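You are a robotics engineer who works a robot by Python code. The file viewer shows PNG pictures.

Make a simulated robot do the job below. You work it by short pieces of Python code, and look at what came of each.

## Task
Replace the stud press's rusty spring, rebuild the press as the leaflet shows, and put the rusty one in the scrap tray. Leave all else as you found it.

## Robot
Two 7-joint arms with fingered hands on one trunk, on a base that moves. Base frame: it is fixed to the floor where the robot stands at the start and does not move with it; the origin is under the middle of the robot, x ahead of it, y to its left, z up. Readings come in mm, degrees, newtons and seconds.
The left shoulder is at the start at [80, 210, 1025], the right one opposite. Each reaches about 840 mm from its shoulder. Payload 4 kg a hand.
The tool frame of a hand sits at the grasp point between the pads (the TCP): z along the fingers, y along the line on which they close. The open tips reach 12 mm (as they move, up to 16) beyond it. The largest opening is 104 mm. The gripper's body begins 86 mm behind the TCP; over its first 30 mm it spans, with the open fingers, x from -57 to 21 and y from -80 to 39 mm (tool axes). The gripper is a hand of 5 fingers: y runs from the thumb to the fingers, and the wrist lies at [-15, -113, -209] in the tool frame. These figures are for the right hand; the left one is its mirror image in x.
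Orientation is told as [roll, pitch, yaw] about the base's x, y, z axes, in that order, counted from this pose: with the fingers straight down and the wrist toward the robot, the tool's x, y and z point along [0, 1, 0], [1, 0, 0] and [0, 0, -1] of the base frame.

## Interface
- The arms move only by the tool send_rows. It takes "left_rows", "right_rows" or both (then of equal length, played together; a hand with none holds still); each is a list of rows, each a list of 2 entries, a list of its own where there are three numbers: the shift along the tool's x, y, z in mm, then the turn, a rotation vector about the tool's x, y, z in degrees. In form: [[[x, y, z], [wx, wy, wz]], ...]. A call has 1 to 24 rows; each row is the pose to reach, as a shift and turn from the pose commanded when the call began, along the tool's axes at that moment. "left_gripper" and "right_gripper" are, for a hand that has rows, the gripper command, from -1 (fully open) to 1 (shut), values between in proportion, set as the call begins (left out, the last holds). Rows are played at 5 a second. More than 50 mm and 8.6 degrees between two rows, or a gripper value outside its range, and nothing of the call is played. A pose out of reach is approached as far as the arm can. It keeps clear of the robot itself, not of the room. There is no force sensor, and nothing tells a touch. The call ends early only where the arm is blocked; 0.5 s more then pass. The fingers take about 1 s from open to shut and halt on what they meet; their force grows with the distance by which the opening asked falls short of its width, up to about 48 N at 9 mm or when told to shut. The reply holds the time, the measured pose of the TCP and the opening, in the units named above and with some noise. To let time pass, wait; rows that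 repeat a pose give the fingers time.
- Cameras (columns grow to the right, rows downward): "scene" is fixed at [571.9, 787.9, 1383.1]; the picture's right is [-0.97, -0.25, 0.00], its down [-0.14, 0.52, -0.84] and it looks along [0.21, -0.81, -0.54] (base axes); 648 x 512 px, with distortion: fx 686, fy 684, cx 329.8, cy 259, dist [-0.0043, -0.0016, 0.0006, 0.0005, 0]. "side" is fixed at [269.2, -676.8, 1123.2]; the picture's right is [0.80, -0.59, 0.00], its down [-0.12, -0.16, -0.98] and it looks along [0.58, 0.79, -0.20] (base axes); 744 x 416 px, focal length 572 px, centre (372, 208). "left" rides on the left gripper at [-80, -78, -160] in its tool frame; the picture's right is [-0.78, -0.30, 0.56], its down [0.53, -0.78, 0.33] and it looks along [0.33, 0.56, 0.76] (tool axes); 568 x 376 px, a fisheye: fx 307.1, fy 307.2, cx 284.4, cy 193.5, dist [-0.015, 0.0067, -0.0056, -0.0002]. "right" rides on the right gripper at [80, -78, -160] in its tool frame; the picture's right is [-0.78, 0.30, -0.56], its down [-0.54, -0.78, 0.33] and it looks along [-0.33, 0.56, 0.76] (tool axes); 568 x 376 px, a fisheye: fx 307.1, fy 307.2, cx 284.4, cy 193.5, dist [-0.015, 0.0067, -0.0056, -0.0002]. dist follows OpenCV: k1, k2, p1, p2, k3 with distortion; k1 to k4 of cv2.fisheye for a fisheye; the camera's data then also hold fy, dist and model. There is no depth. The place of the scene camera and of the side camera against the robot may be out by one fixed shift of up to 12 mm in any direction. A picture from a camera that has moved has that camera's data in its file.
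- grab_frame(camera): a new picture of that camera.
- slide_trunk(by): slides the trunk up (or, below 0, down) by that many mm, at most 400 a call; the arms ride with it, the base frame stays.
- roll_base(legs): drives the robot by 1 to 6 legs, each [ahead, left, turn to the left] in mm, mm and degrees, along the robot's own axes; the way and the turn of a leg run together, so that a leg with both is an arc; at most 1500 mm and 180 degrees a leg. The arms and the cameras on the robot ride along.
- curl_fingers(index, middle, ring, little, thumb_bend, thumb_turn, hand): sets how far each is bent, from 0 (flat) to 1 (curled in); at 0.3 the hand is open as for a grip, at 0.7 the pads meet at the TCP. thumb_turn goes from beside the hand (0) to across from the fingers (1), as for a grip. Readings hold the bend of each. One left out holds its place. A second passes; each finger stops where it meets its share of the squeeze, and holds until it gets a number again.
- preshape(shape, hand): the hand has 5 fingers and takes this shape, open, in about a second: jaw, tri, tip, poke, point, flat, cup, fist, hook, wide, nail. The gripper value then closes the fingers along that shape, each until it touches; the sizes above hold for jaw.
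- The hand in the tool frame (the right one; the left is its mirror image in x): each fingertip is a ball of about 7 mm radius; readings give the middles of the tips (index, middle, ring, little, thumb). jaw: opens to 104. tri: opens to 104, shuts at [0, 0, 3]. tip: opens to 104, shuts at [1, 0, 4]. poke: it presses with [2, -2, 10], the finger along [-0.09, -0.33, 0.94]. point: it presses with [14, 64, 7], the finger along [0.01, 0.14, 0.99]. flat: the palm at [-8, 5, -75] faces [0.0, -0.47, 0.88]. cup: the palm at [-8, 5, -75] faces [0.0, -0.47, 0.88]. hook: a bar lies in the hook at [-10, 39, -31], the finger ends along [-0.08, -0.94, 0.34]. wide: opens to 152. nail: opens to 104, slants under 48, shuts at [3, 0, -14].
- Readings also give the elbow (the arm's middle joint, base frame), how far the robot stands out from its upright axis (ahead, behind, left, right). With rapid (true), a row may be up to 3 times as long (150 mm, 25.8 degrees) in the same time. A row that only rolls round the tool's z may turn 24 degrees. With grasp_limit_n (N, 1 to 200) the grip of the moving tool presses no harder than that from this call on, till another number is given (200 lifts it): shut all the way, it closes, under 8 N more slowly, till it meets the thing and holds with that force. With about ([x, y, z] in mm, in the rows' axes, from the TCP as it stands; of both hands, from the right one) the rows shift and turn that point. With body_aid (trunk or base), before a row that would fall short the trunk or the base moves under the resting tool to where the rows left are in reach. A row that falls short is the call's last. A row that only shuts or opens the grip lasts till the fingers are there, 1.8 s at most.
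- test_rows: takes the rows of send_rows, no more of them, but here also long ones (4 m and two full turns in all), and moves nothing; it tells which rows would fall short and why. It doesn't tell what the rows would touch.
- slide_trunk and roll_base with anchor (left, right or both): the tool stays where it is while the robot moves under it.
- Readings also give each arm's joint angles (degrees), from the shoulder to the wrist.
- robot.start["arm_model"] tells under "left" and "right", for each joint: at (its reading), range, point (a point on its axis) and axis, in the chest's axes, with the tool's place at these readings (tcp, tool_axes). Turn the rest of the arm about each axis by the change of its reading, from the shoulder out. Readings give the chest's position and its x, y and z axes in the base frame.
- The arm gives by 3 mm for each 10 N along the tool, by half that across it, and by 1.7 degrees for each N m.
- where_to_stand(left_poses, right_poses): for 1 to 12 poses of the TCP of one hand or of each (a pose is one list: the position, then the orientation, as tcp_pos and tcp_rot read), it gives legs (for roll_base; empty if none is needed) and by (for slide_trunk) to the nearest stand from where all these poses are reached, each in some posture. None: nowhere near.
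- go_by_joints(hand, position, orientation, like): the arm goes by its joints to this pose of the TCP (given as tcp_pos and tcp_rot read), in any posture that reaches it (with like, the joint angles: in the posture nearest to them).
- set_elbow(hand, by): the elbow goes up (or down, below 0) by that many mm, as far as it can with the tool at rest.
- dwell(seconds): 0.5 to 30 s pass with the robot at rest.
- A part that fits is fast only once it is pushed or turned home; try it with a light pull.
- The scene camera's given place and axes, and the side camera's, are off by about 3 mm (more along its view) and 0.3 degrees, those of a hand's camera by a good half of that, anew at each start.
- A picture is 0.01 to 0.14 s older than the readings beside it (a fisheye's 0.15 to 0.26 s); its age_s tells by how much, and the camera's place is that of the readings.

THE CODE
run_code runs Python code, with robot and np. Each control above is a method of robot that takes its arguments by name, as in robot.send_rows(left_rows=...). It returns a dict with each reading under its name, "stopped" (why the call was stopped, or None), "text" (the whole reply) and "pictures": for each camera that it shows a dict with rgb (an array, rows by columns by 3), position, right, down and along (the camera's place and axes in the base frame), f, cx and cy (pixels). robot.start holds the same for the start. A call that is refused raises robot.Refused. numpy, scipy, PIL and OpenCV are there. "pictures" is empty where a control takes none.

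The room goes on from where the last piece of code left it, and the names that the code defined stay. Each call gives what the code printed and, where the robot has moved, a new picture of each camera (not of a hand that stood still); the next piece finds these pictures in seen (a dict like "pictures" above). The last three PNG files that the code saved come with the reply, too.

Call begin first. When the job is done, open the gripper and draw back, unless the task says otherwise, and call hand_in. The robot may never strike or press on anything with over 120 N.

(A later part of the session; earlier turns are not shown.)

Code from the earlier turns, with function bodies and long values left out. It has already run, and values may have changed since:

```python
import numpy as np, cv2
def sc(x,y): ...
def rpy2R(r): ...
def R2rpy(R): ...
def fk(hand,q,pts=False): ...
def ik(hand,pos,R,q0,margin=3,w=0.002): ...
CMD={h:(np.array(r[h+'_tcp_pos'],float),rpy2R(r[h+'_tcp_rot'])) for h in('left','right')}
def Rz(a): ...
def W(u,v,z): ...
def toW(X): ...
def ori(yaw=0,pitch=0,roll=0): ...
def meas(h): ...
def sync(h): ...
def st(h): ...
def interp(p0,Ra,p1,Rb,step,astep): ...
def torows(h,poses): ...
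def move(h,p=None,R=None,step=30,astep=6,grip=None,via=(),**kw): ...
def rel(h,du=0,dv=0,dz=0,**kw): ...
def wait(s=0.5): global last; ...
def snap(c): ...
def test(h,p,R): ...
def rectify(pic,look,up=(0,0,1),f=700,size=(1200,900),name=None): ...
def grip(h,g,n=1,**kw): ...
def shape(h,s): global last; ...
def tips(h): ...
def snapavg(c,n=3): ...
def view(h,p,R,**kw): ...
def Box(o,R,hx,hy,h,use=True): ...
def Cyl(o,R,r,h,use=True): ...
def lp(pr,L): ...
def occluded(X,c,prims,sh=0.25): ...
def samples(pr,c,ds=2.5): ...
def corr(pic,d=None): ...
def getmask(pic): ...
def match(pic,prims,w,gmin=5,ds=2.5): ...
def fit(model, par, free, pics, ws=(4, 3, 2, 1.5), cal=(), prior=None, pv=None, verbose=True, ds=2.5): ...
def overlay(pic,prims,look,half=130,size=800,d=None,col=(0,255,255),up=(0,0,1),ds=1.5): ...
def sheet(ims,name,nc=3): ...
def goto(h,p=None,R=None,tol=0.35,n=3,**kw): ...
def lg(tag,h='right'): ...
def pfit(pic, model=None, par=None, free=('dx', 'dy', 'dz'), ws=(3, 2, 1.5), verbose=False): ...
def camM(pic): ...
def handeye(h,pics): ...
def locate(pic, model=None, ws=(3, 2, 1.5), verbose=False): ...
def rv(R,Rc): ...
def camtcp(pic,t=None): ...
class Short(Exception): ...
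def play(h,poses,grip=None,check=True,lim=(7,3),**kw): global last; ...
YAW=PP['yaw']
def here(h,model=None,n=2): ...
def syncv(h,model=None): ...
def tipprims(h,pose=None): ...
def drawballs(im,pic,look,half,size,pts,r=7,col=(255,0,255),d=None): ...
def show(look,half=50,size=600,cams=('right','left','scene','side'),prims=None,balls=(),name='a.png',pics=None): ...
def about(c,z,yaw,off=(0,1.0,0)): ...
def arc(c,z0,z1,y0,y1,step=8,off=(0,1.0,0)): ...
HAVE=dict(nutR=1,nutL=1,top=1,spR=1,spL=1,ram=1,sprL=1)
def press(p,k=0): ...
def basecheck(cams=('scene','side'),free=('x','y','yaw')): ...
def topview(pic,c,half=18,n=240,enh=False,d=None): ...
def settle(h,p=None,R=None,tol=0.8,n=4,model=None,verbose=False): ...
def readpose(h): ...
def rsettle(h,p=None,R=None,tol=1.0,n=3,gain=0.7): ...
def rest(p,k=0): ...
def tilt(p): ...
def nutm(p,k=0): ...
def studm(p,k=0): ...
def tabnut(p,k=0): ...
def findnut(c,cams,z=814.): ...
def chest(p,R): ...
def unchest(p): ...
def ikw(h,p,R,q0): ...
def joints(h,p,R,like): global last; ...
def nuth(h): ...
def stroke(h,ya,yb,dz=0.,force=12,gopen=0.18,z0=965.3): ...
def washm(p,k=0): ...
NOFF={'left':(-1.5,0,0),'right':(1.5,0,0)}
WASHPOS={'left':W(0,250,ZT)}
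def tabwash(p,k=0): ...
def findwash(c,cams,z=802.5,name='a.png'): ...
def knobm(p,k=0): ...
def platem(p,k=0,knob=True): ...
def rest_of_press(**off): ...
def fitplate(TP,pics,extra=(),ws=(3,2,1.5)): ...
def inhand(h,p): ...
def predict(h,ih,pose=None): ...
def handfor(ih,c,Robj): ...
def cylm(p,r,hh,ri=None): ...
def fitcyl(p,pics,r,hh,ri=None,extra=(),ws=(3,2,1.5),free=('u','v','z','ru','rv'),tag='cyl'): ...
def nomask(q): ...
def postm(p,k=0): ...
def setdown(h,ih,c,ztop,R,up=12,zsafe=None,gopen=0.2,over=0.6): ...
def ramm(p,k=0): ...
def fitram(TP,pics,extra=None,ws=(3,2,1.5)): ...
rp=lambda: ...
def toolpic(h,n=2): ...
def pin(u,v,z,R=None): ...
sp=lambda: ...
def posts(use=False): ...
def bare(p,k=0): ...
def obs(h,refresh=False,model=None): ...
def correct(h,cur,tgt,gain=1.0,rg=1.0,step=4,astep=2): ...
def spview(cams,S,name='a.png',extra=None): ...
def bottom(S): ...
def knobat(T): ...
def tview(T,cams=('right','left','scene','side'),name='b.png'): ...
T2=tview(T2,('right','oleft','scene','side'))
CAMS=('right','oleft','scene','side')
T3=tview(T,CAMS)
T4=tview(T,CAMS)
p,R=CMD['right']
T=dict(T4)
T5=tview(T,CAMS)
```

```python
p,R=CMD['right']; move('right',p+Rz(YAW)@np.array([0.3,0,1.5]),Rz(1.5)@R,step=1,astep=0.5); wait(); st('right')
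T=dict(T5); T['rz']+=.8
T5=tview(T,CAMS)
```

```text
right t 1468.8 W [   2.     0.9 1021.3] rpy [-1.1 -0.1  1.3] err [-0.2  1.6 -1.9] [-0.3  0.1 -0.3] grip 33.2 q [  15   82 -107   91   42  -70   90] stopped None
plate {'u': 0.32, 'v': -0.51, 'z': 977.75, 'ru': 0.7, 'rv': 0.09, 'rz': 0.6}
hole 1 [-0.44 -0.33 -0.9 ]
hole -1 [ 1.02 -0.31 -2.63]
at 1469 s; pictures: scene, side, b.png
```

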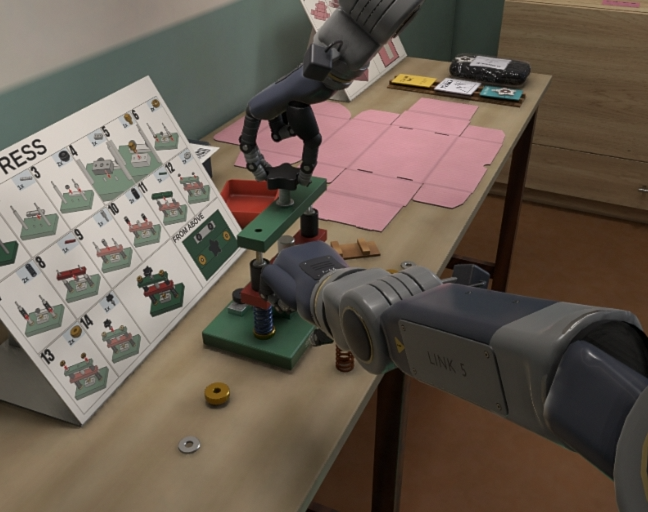

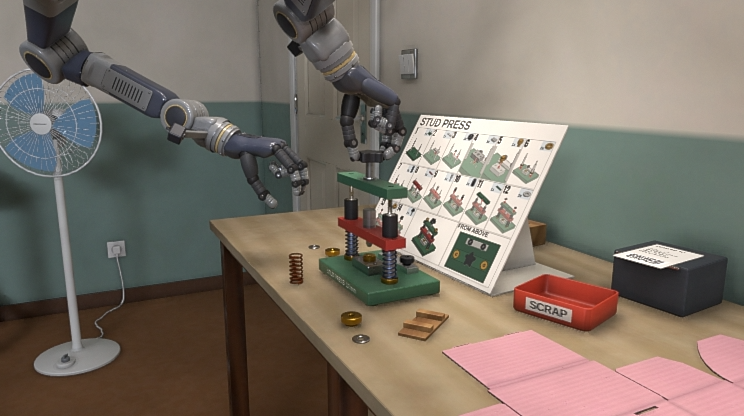

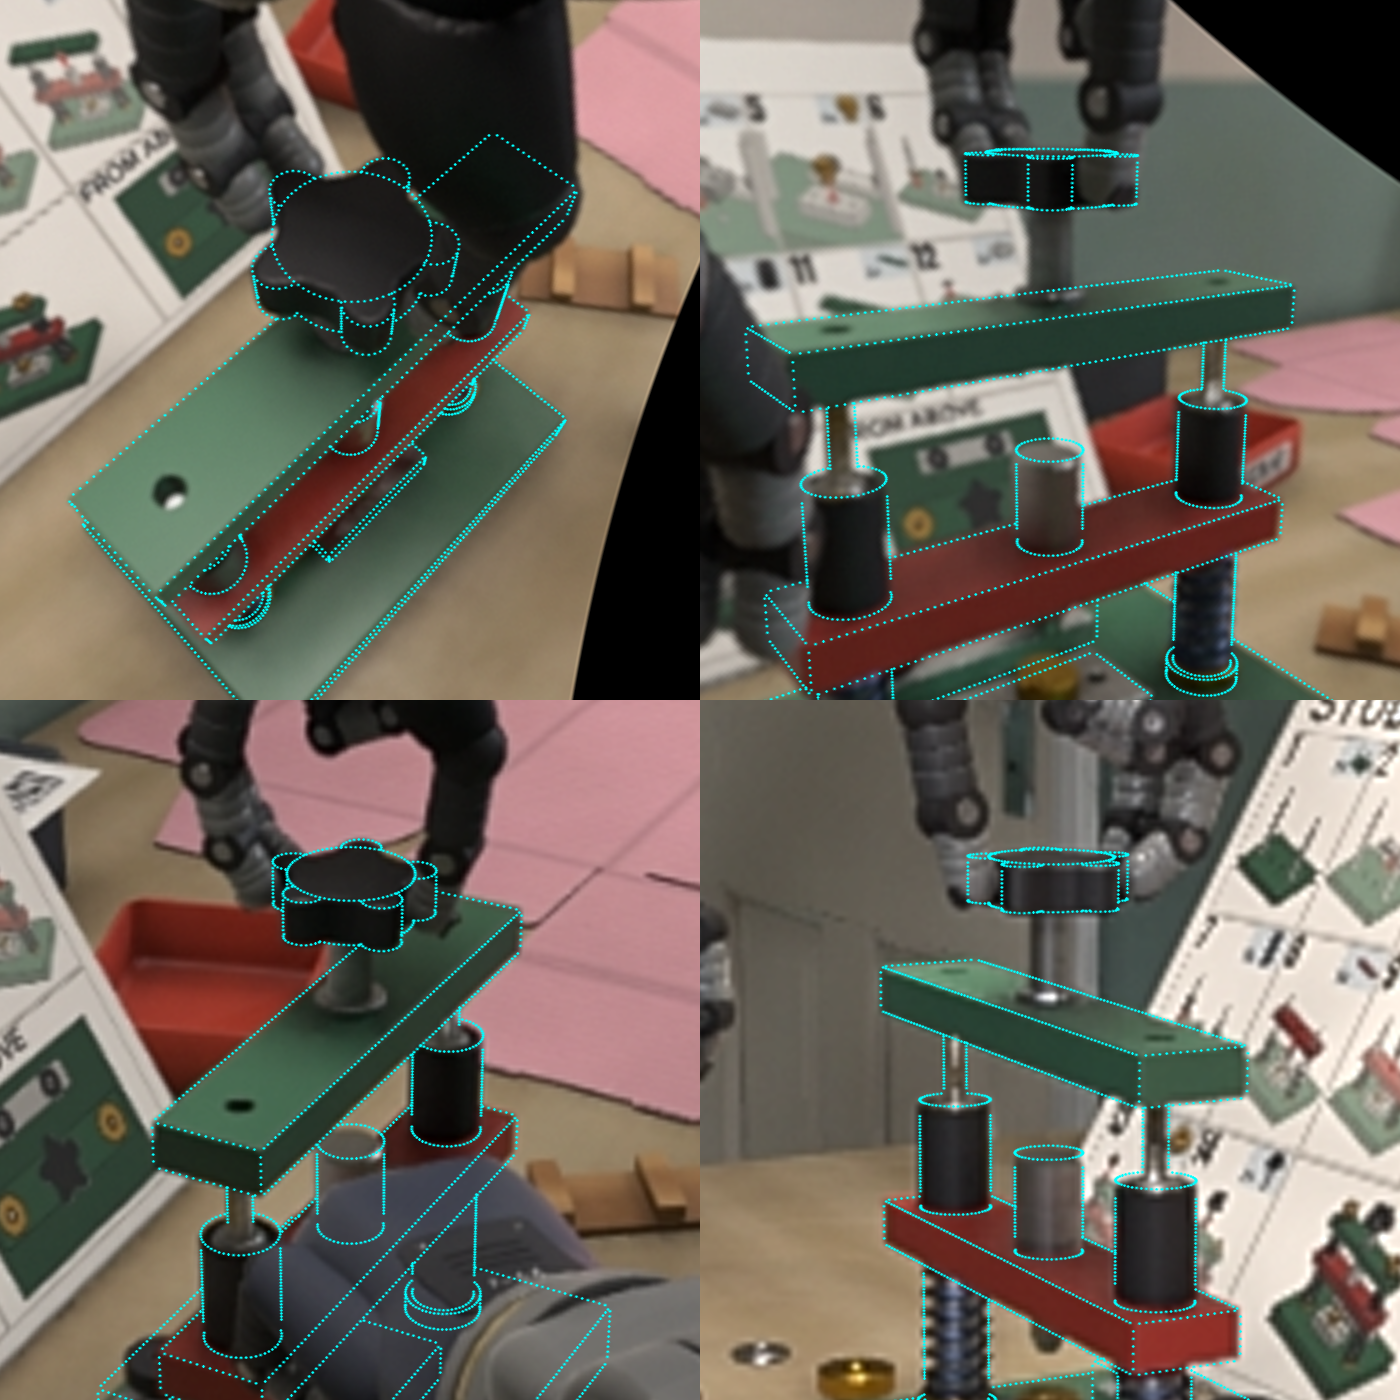

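```python
p,R=CMD['right']; move('right',p+Rz(YAW)@np.array([-0.3,0,-4]),Rz(-0.6)@R,step=1.5,astep=0.5)
rel('right',dz=-9,step=2); wait(); st('right')
T=dict(T5); T['z']-=13
T6=tview(T,CAMS)
```

```text
right t 1471.9 W [   0.9    0.8 1008.8] rpy [-1.  -0.1  1.1] err [-1.1  1.5 -1.4] [-0.2  0.1  0.1] grip 33.2 q [  15   80 -108   90   40  -70   91] stopped None
plate {'u': -0.37, 'v': 0.06, 'z': 965.79, 'ru': 0.87, 'rv': -0.24, 'rz': 0.79}
hole 1 [ -1.27   0.28 -12.66]
hole -1 [  0.66   0.31 -14.78]
at 1472 s; pictures: scene, right, side, b.png
```

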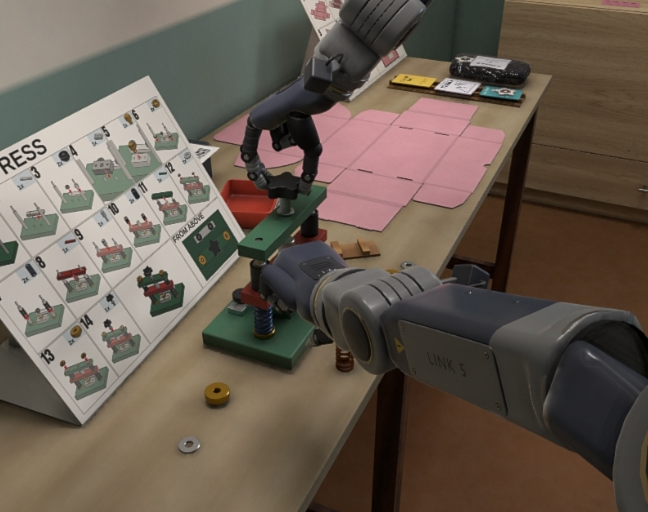

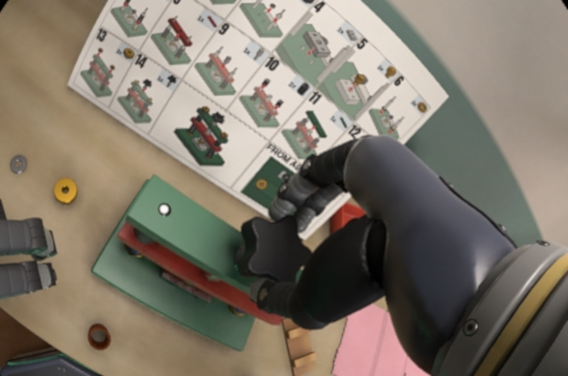

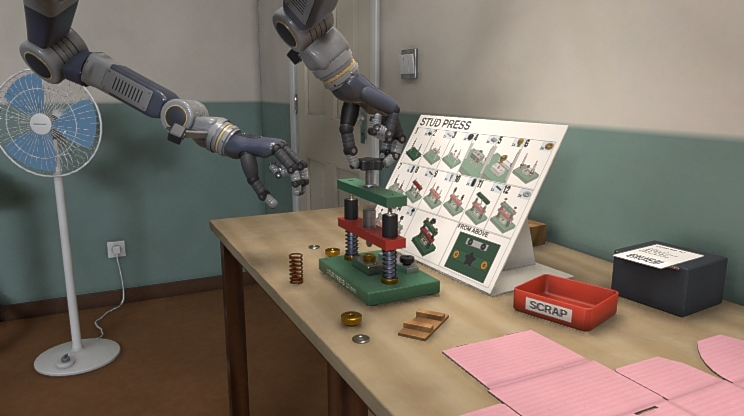

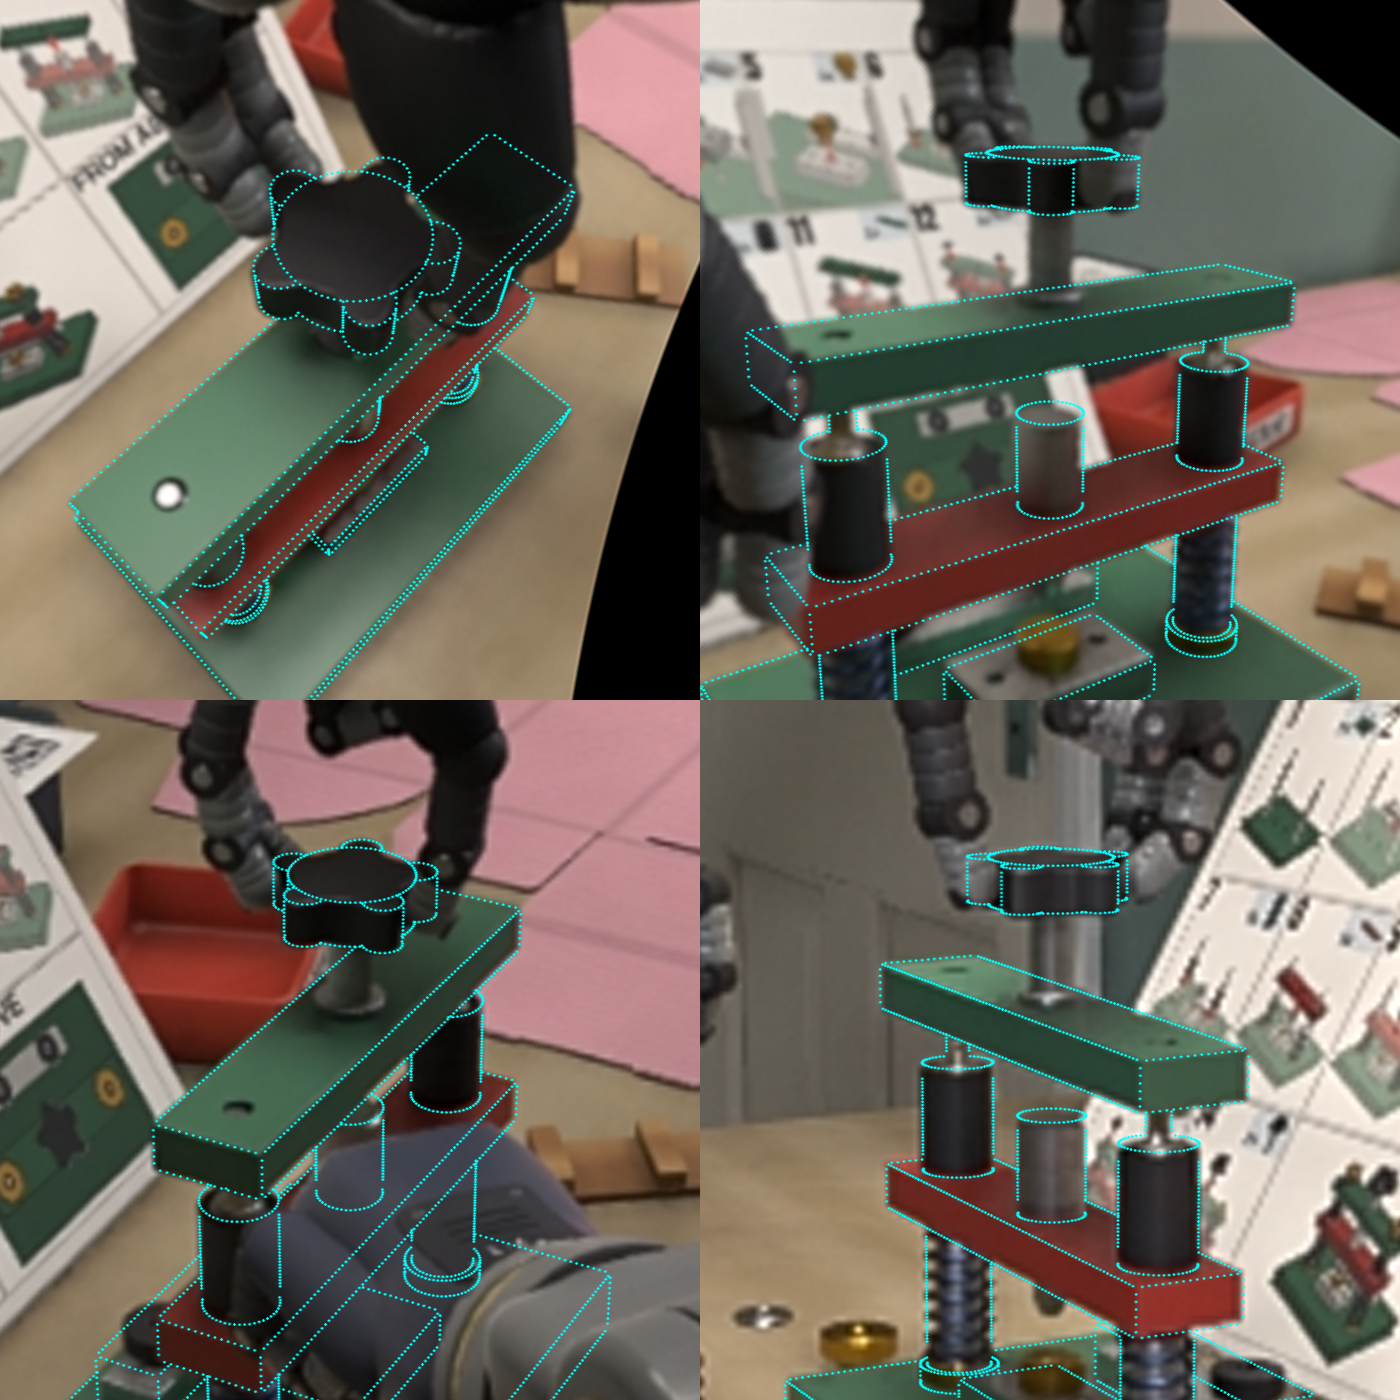

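```python
T=correct('right',T6,dict(u=0,v=0,z=T6['z']-4,ru=0,rv=0,rz=0),gain=0.8,rg=0.8,step=2)
rel('right',dz=-(T['z']-948.8),step=2); wait(); st('right')
T['z']=950
T7=tview(T,CAMS)
```

```text
right t 1475.7 W [  2.    0.9 994.3] rpy [-1.8  0.3  0.8] err [-0.4  1.1  1.1] [-0.3  0.3  0.4] grip 33.2 q [  14   79 -109   88   40  -69   91] stopped None
plate {'u': 0.76, 'v': -0.81, 'z': 950.37, 'ru': 0.02, 'rv': 0.21, 'rz': 0.15}
hole 1 [  0.53  -0.81 -29.13]
hole -1 [  0.89  -0.81 -29.17]
at 1476 s; pictures: scene, right, side, b.png
```

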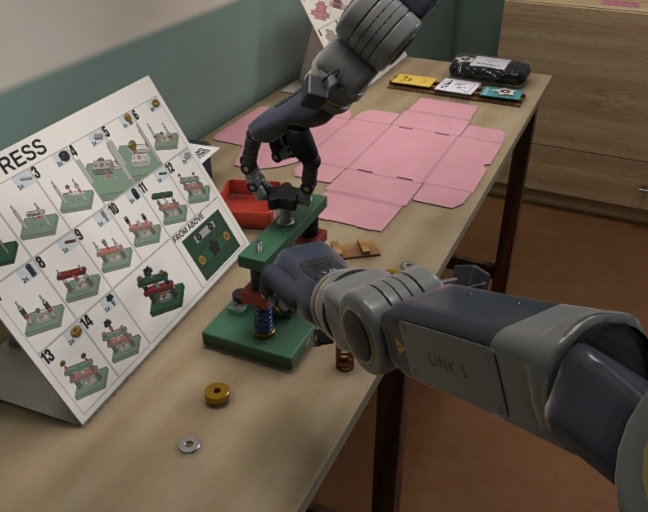

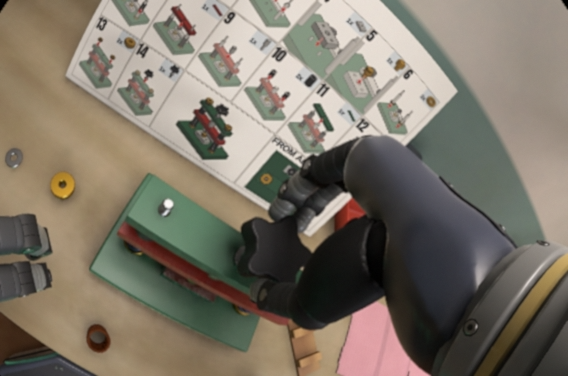

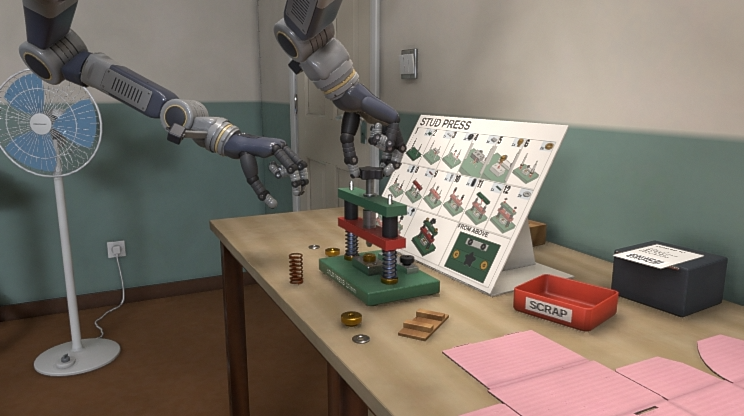

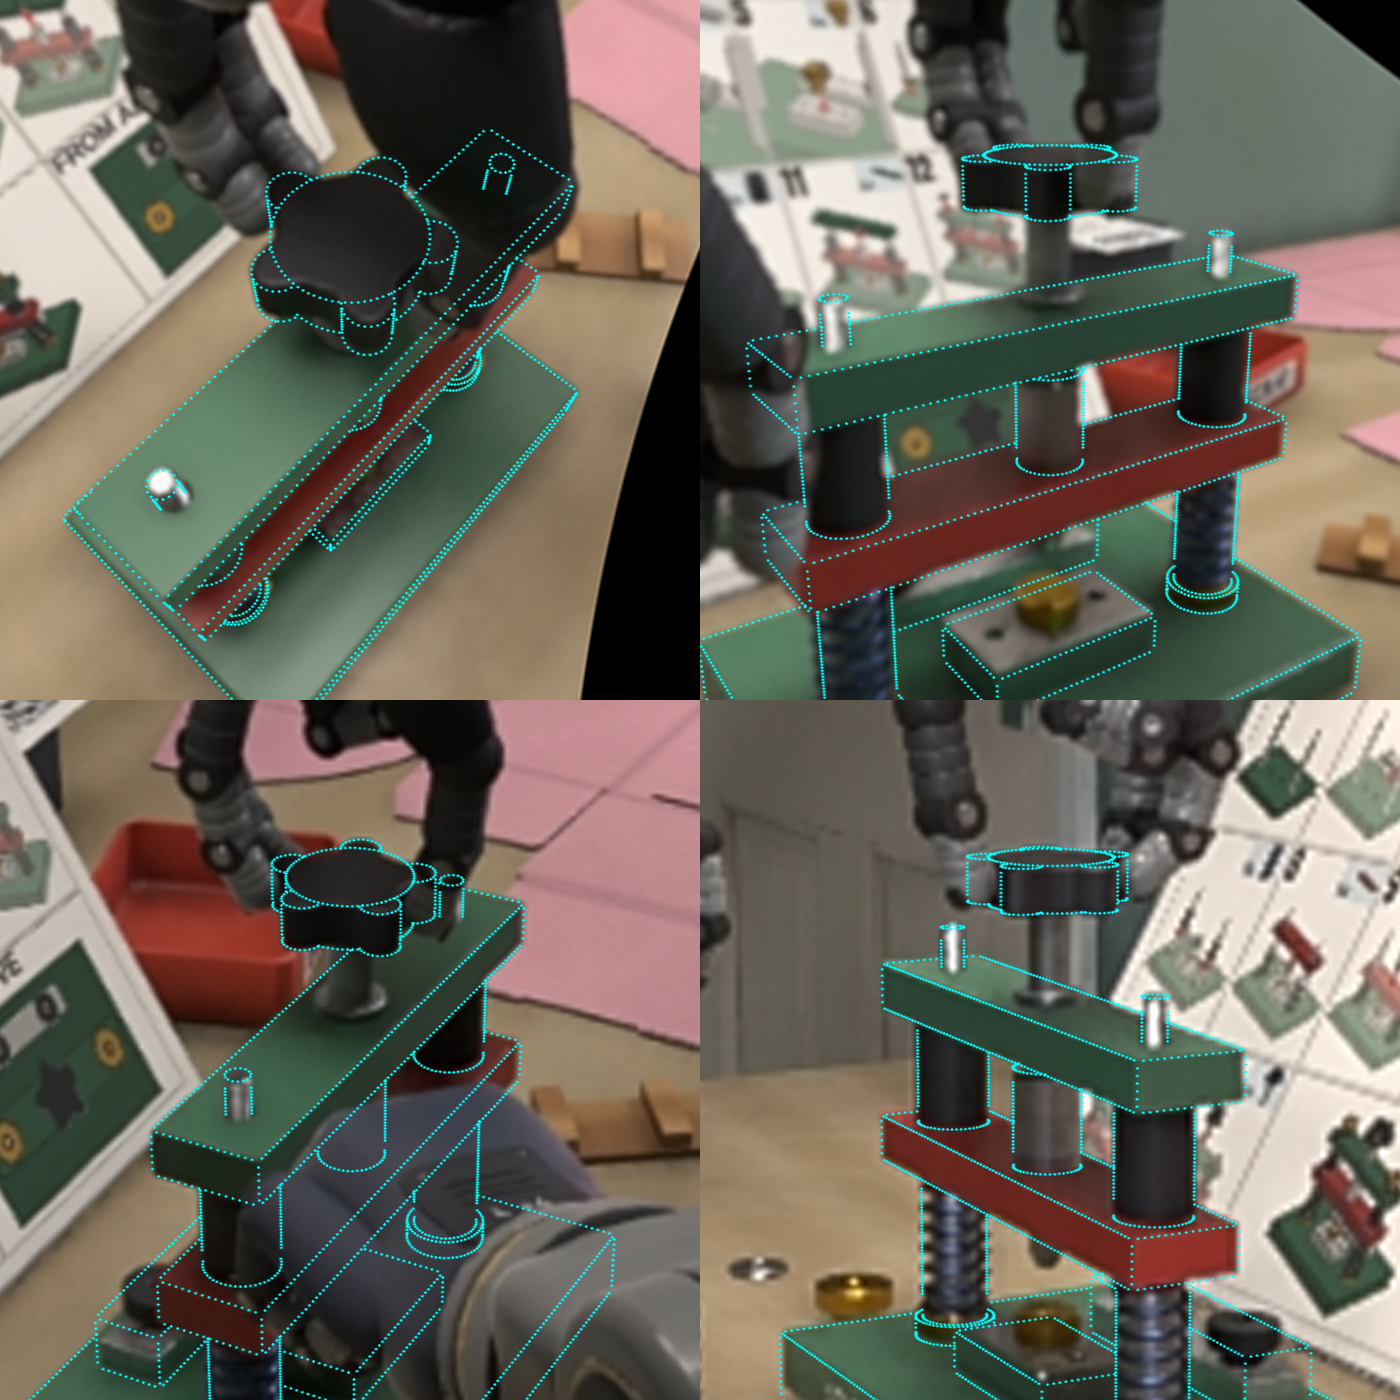

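```python
rel('right',dz=-1.2,step=1); wait(); grip('right',-0.25,grasp_limit_n=30); wait(); st('right')
rel('right',dz=45,step=8); wait()
T8=tview(T7,CAMS); HAVE['top']=1; basecheck()
c=WASHPOS['right']
move('right',W(-60,-150,1035),ori(0),step=25)
move('right',*about(c,960,0,NOFF['right']),step=25)
shape('right','nail'); grip('right',0.36,grasp_limit_n=5)
move('right',*about(c,850,0,NOFF['right']),step=20); print(rsettle('right')); st('right'); tips('right')
WR=findwash(c,('right','scene','side'))
```

```text
right t 1478.9 W [  2.1  -0.9 991.1] rpy [-1.9  0.2  0.7] err [-0.3 -0.7 -0.9] [-0.4  0.2  0.3] grip 64.8 q [  14   79 -110   88   39  -69   92] stopped None
plate {'u': 0.17, 'v': -0.52, 'z': 950.39, 'ru': 0.07, 'rv': -0.33, 'rz': 0.26}
hole 1 [ -0.07  -0.51 -29.04]
hole -1 [  0.58  -0.51 -29.2 ]
press shift [0.41 0.25] yaw 0.14 {}
[ 1.5  -0.56  0.29]
right t 1492.5 W [-108.5 -195.9  850.6] rpy [ 0.2 -0.1  0.3] err [ 1.2 -1.5  0.6] [ 0.2 -0.1  0.3] grip 32.4 q [  59   63 -139  100   -1  -49   99] stopped None
nail 32.4 [0.69, 0.93, 0.95, 0.96, 0.5, 1.0] [[2.5, 23.4, -13.4], [-9.4, -4.0, -47.3], [-25.2, -7.1, -55.4], [-35.7, -8.0, -61.9], [1.9, -23.6, -14.2]]
rms [(96, 0.58), (81, 0.43), (92, 0.32)]
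{'u': -108.91, 'v': -192.19, 'z': 802.3}
at 1493 s; pictures: scene, right, side, b.png, a.png
```

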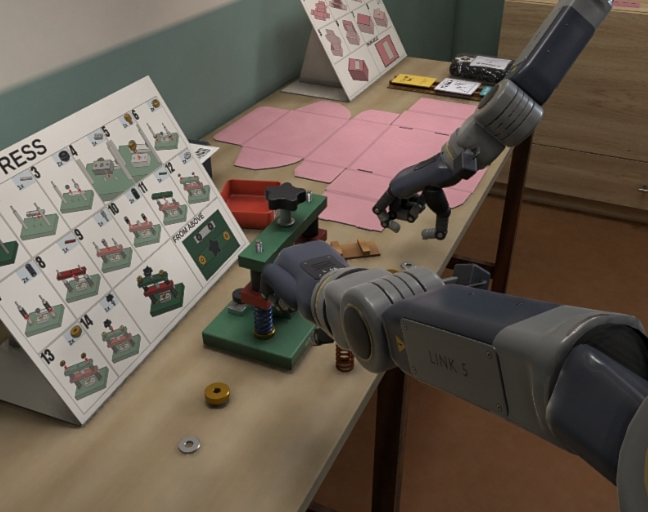

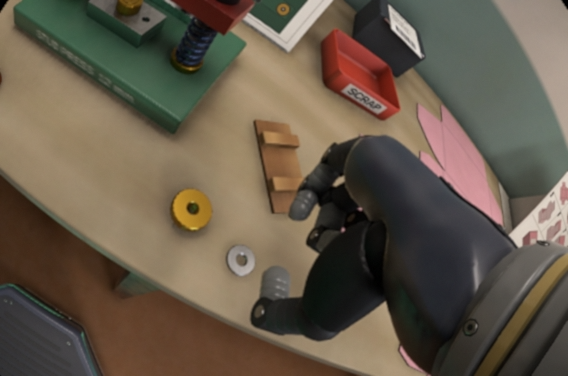

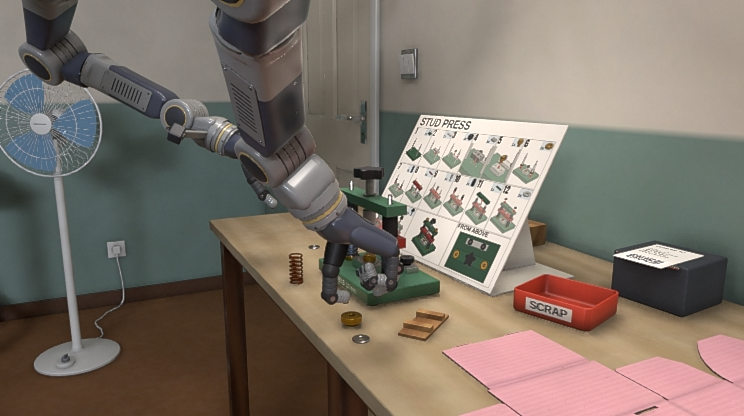

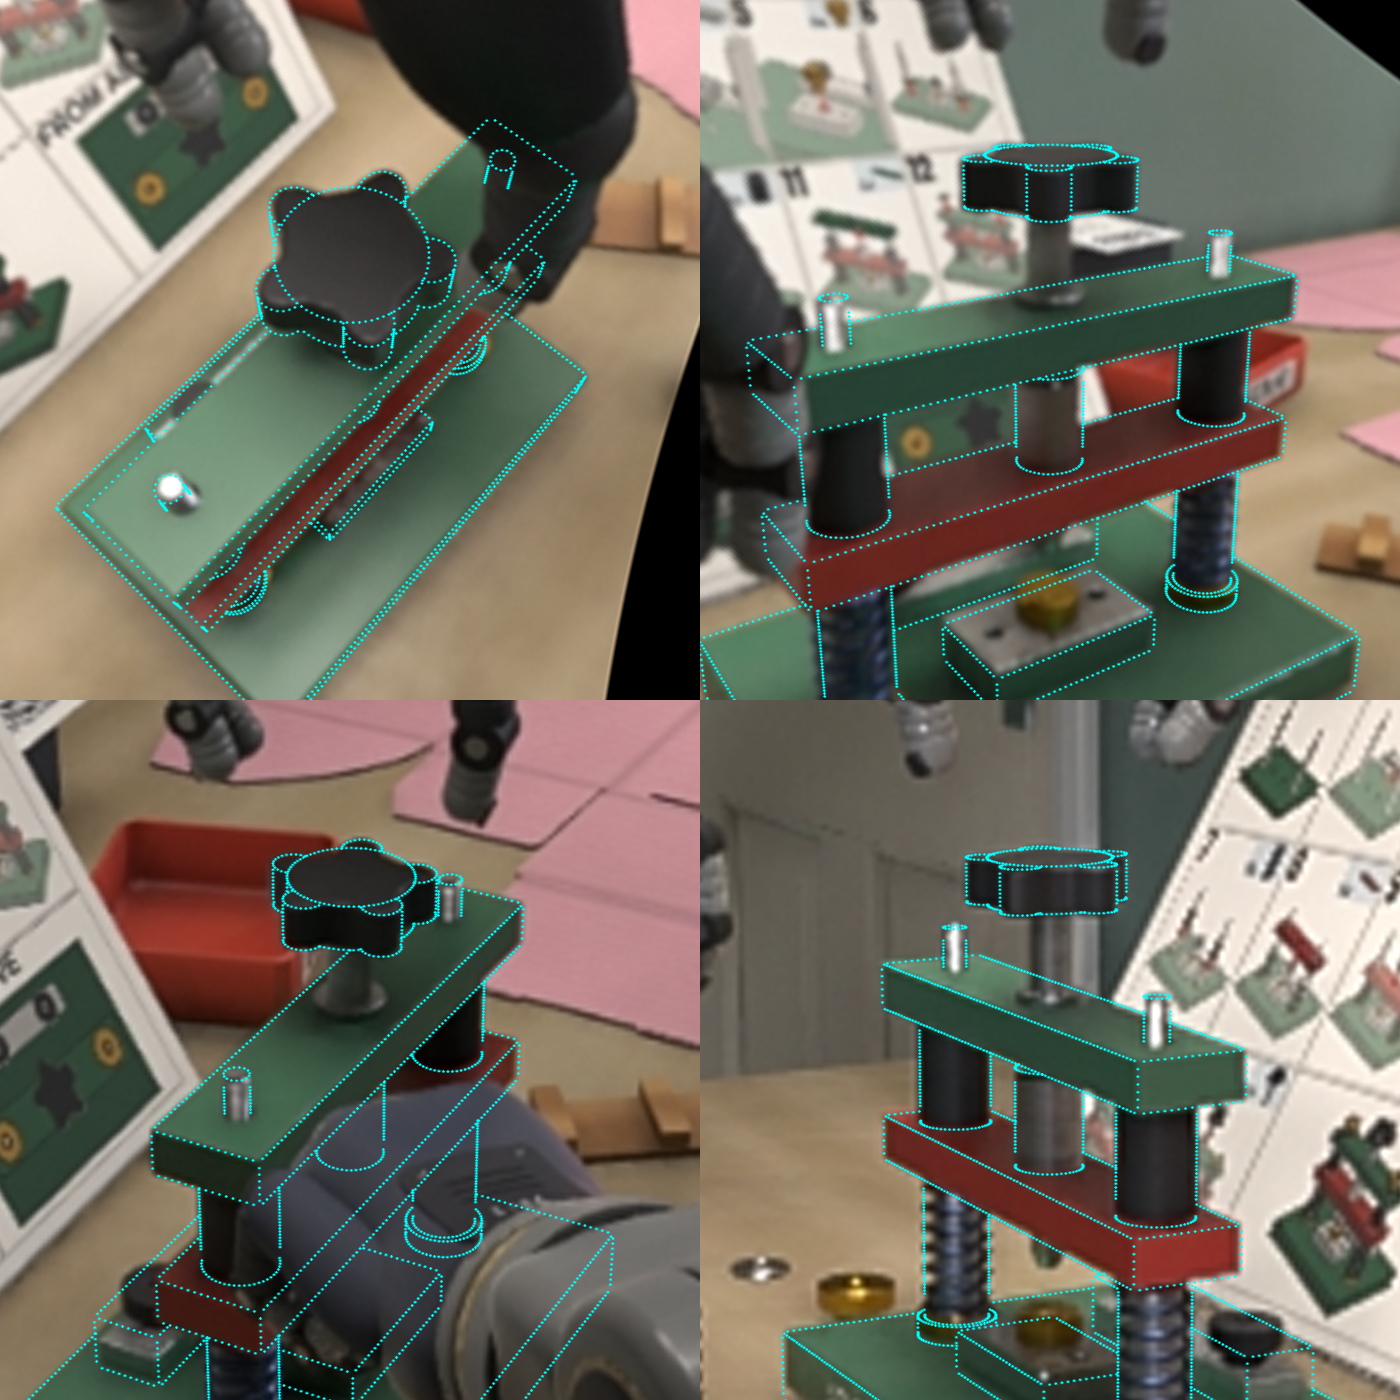

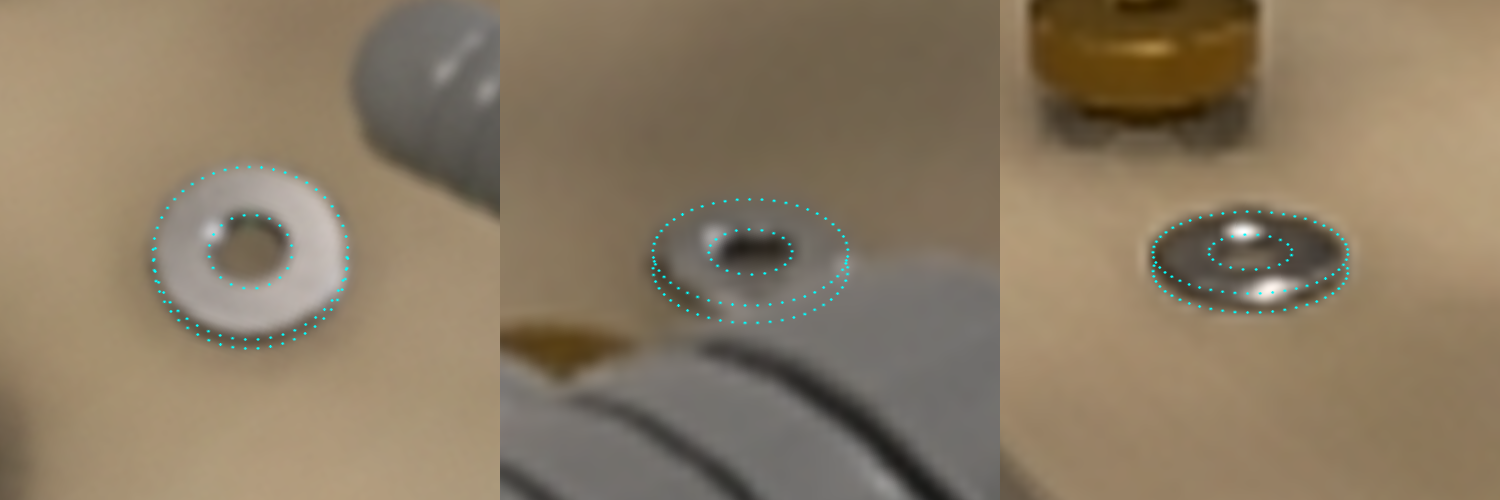

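```python
c=W(-109.1,-192.4,800); WASHPOS['right']=c
move('right',*about(c,812,0,NOFF['right']),step=12); print(rsettle('right'))
move('right',*about(c,799,0,NOFF['right']),step=4); print(rsettle('right',tol=0.8)); st('right'); tips('right')
pics=[snapavg(k,2) for k in ('right','scene','side')]
sheet([drawballs(overlay(q,tabwash(dict(u=-109.1,v=-192.4,z=802.5)),c+[0,0,8],half=40,size=600),q,c+[0,0,8],40,600,[]) for q in pics],'a.png')
```

```text
[-0.18 -0.1   0.02]
[ 0.41  0.21 -0.14]
right t 1497.0 W [-108.7 -194.2  798.6] rpy [ 0.1  0.  -0.3] err [ 0.4 -0.3 -0.4] [ 0.1 -0.  -0.3] grip 32.4 q [  59   56 -140   89   -8  -45  101] stopped None
nail 32.4 [0.69, 0.93, 0.95, 0.96, 0.5, 1.0] [[2.5, 23.4, -13.4], [-9.4, -4.0, -47.3], [-25.2, -7.1, -55.4], [-35.7, -8.0, -61.9], [1.9, -23.6, -14.2]]
at 1497 s; pictures: scene, right, side, a.png
```

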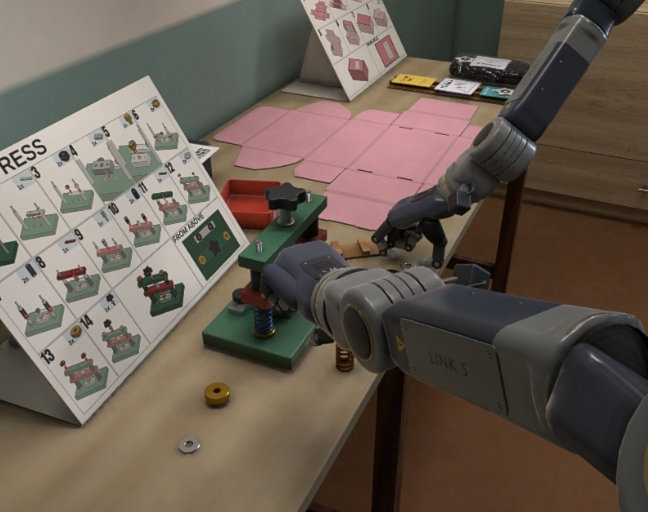

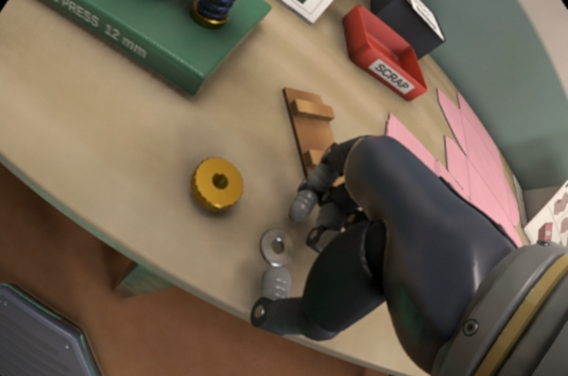

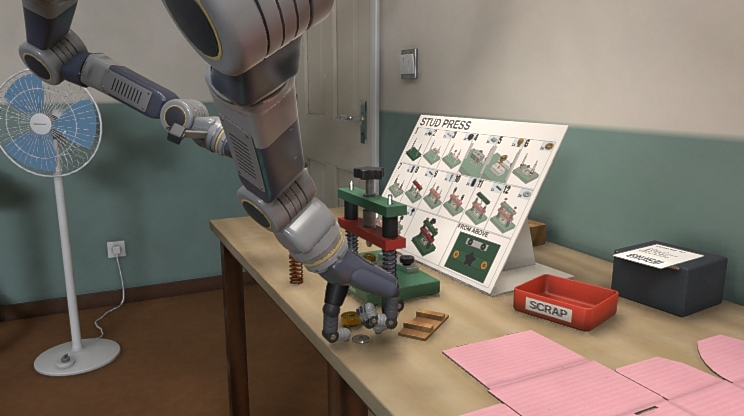

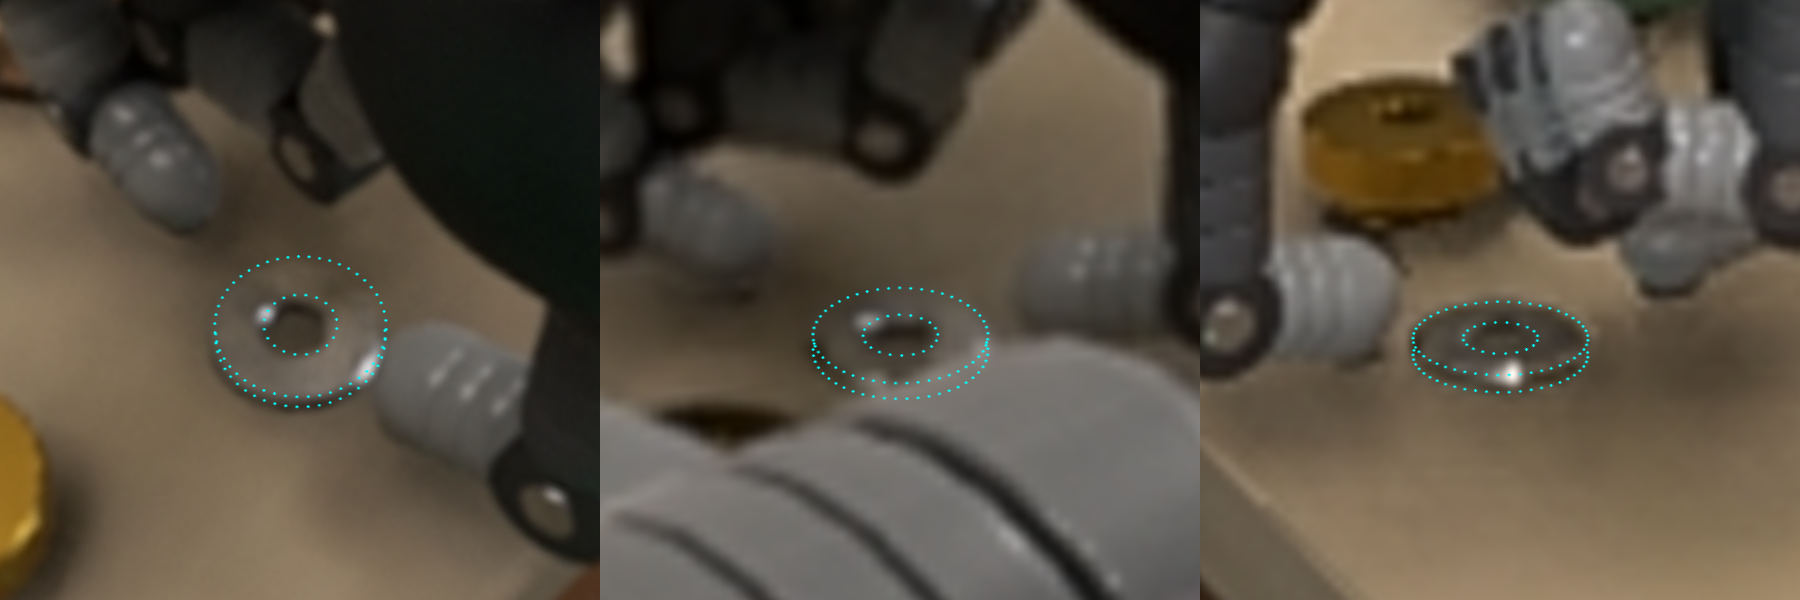

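```python
move('right',*about(c,793.8,0,NOFF['right']),step=1.5); wait(); st('right')
grip('right',1,grasp_limit_n=5); wait(); tips('right'); st('right')
rel('right',dz=32,step=8); wait(); tips('right'); st('right')
def washv(h,S,cams,extra=(),name='a.png',ws=(3,2,1.5),dzv=0):
    pics=[obs(k[1:]) if k[0]=='o' else snapavg(k,2) for k in cams]
    for q in pics: q['polys']=[]
    S=fitcyl(S,pics,11.8,2.4,5,extra=extra,ws=ws,tag='washer')
    sheet([overlay(q,cylm(S,11.8,2.4,5)+[(a,o,R,s,True) for a,o,R,s,u in extra],W(S['u'],S['v'],S['z']+dzv),half=30,size=500) for q in pics],name,nc=2 if len(pics)==4 else 3)
    return S
zz=toW(meas('right')[0])[2]
Wh=washv('right',dict(u=-109.1,v=-192.4,z=zz+8.5,ru=0,rv=0),('right','scene','side'),ws=(4,3,2,1.5))
ihW=inhand('right',Wh); print(ihW[0])
```

```text
right t 1498.8 W [-107.1 -193.3  793.7] rpy [ 0.1 -0.1 -0.3] err [ 2.   0.6 -0.1] [ 0.1 -0.1 -0.3] grip 34.4 q [  59   55 -140   88   -8  -44  101] stopped None
nail 16.9 [0.73, 0.97, 0.99, 1.0, 0.5, 1.0] [[2.9, 15.2, -13.0], [-9.5, -4.3, -53.5], [-25.3, -6.8, -61.0], [-35.6, -8.0, -67.3], [3.0, -18.5, -14.2]]
right t 1500.5 W [-107.8 -194.4  793.7] rpy [ 0.1 -0.1 -0.3] err [ 1.3 -0.5 -0.1] [ 0.1 -0.1 -0.3] grip 16.9 q [  59   55 -140   88   -8  -44  101] stopped None
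nail 16.9 [0.73, 1.0, 1.0, 1.0, 0.5, 1.0] [[2.9, 15.2, -13.0], [-8.7, -2.7, -56.7], [-25.0, -6.1, -64.1], [-37.4, -6.5, -68.8], [3.0, -18.5, -14.2]]
right t 1502.2 W [-108.2 -194.2  824.5] rpy [ 0.1  0.  -0.3] err [ 0.9 -0.3 -1.3] [ 0.1 -0.  -0.3] grip 16.9 q [  59   59 -140   94   -4  -48  100] stopped None
washer {'u': -109.2, 'v': -189.54, 'z': 833.81, 'ru': 1.56, 'rv': 3.84}
[ 4.13 -1.4  -9.84]
at 1502 s; pictures: scene, right, side, a.png
```

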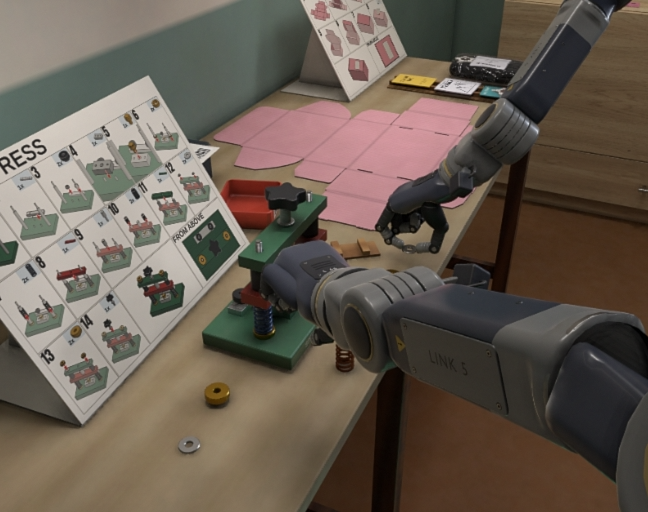

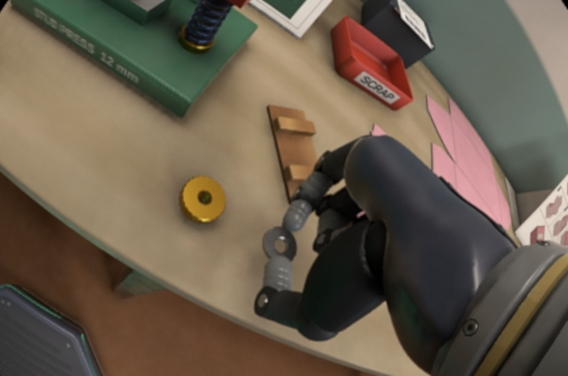

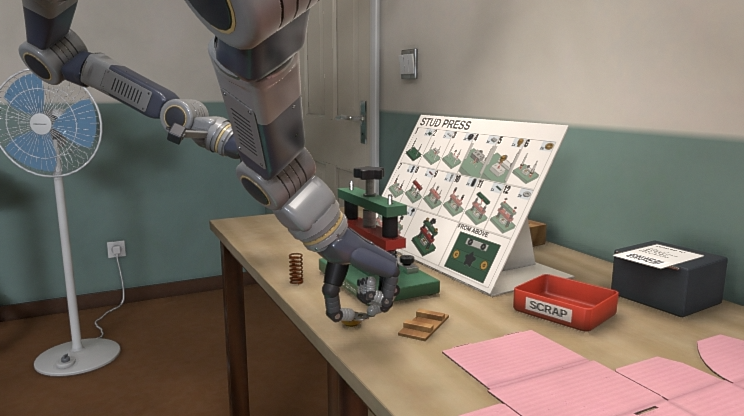

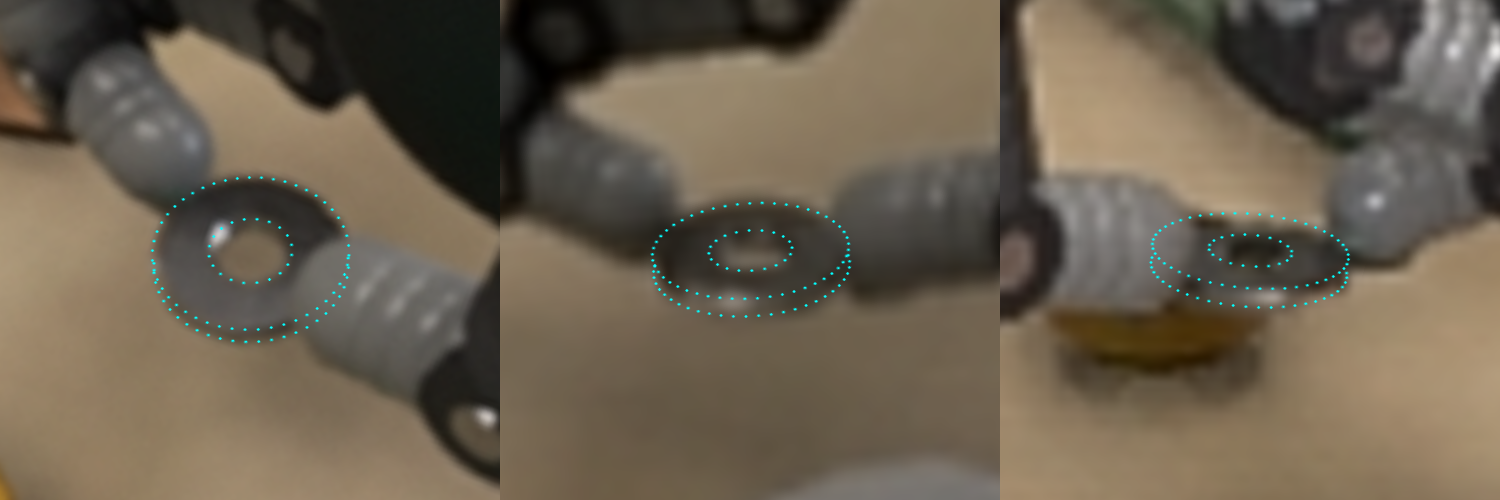

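```python
R=ori(10)
move('right',CMD['right'][0]*[1,1,0]+[0,0,985],step=15)
p=W(0,-70.2,973)-R@ihW[0]
move('right',p+[0,0,20],R,step=15); move('right',p,R,step=6); print(rsettle('right')); st('right'); tips('right')
obs('left',True,lambda p:press(p))
EX=rest_of_press()+posts(False)
Wh=washv('right',predict('right',ihW),('right','oleft','scene','side'),extra=EX,dzv=-8)
```

```text
[-0.08 -0.3  -0.11]
right t 1511.3 W [  2.3 -75.9 963.7] rpy [-0.4  0.  10. ] err [ 0.2 -1.9  0.5] [-0.4 -0.1 -0. ] grip 16.5 q [  30   79 -117   94   34  -52   82] stopped None
nail 16.5 [0.73, 1.0, 1.0, 1.0, 0.5, 1.0] [[2.9, 15.2, -13.0], [-8.7, -2.7, -56.7], [-25.2, -5.2, -63.9], [-37.4, -6.5, -68.8], [2.7, -17.6, -13.9]]
washer {'u': -0.56, 'v': -69.93, 'z': 971.71, 'ru': 1.39, 'rv': 2.03, 'rz': 10.28}
at 1511 s; pictures: scene, right, side, a.png
```

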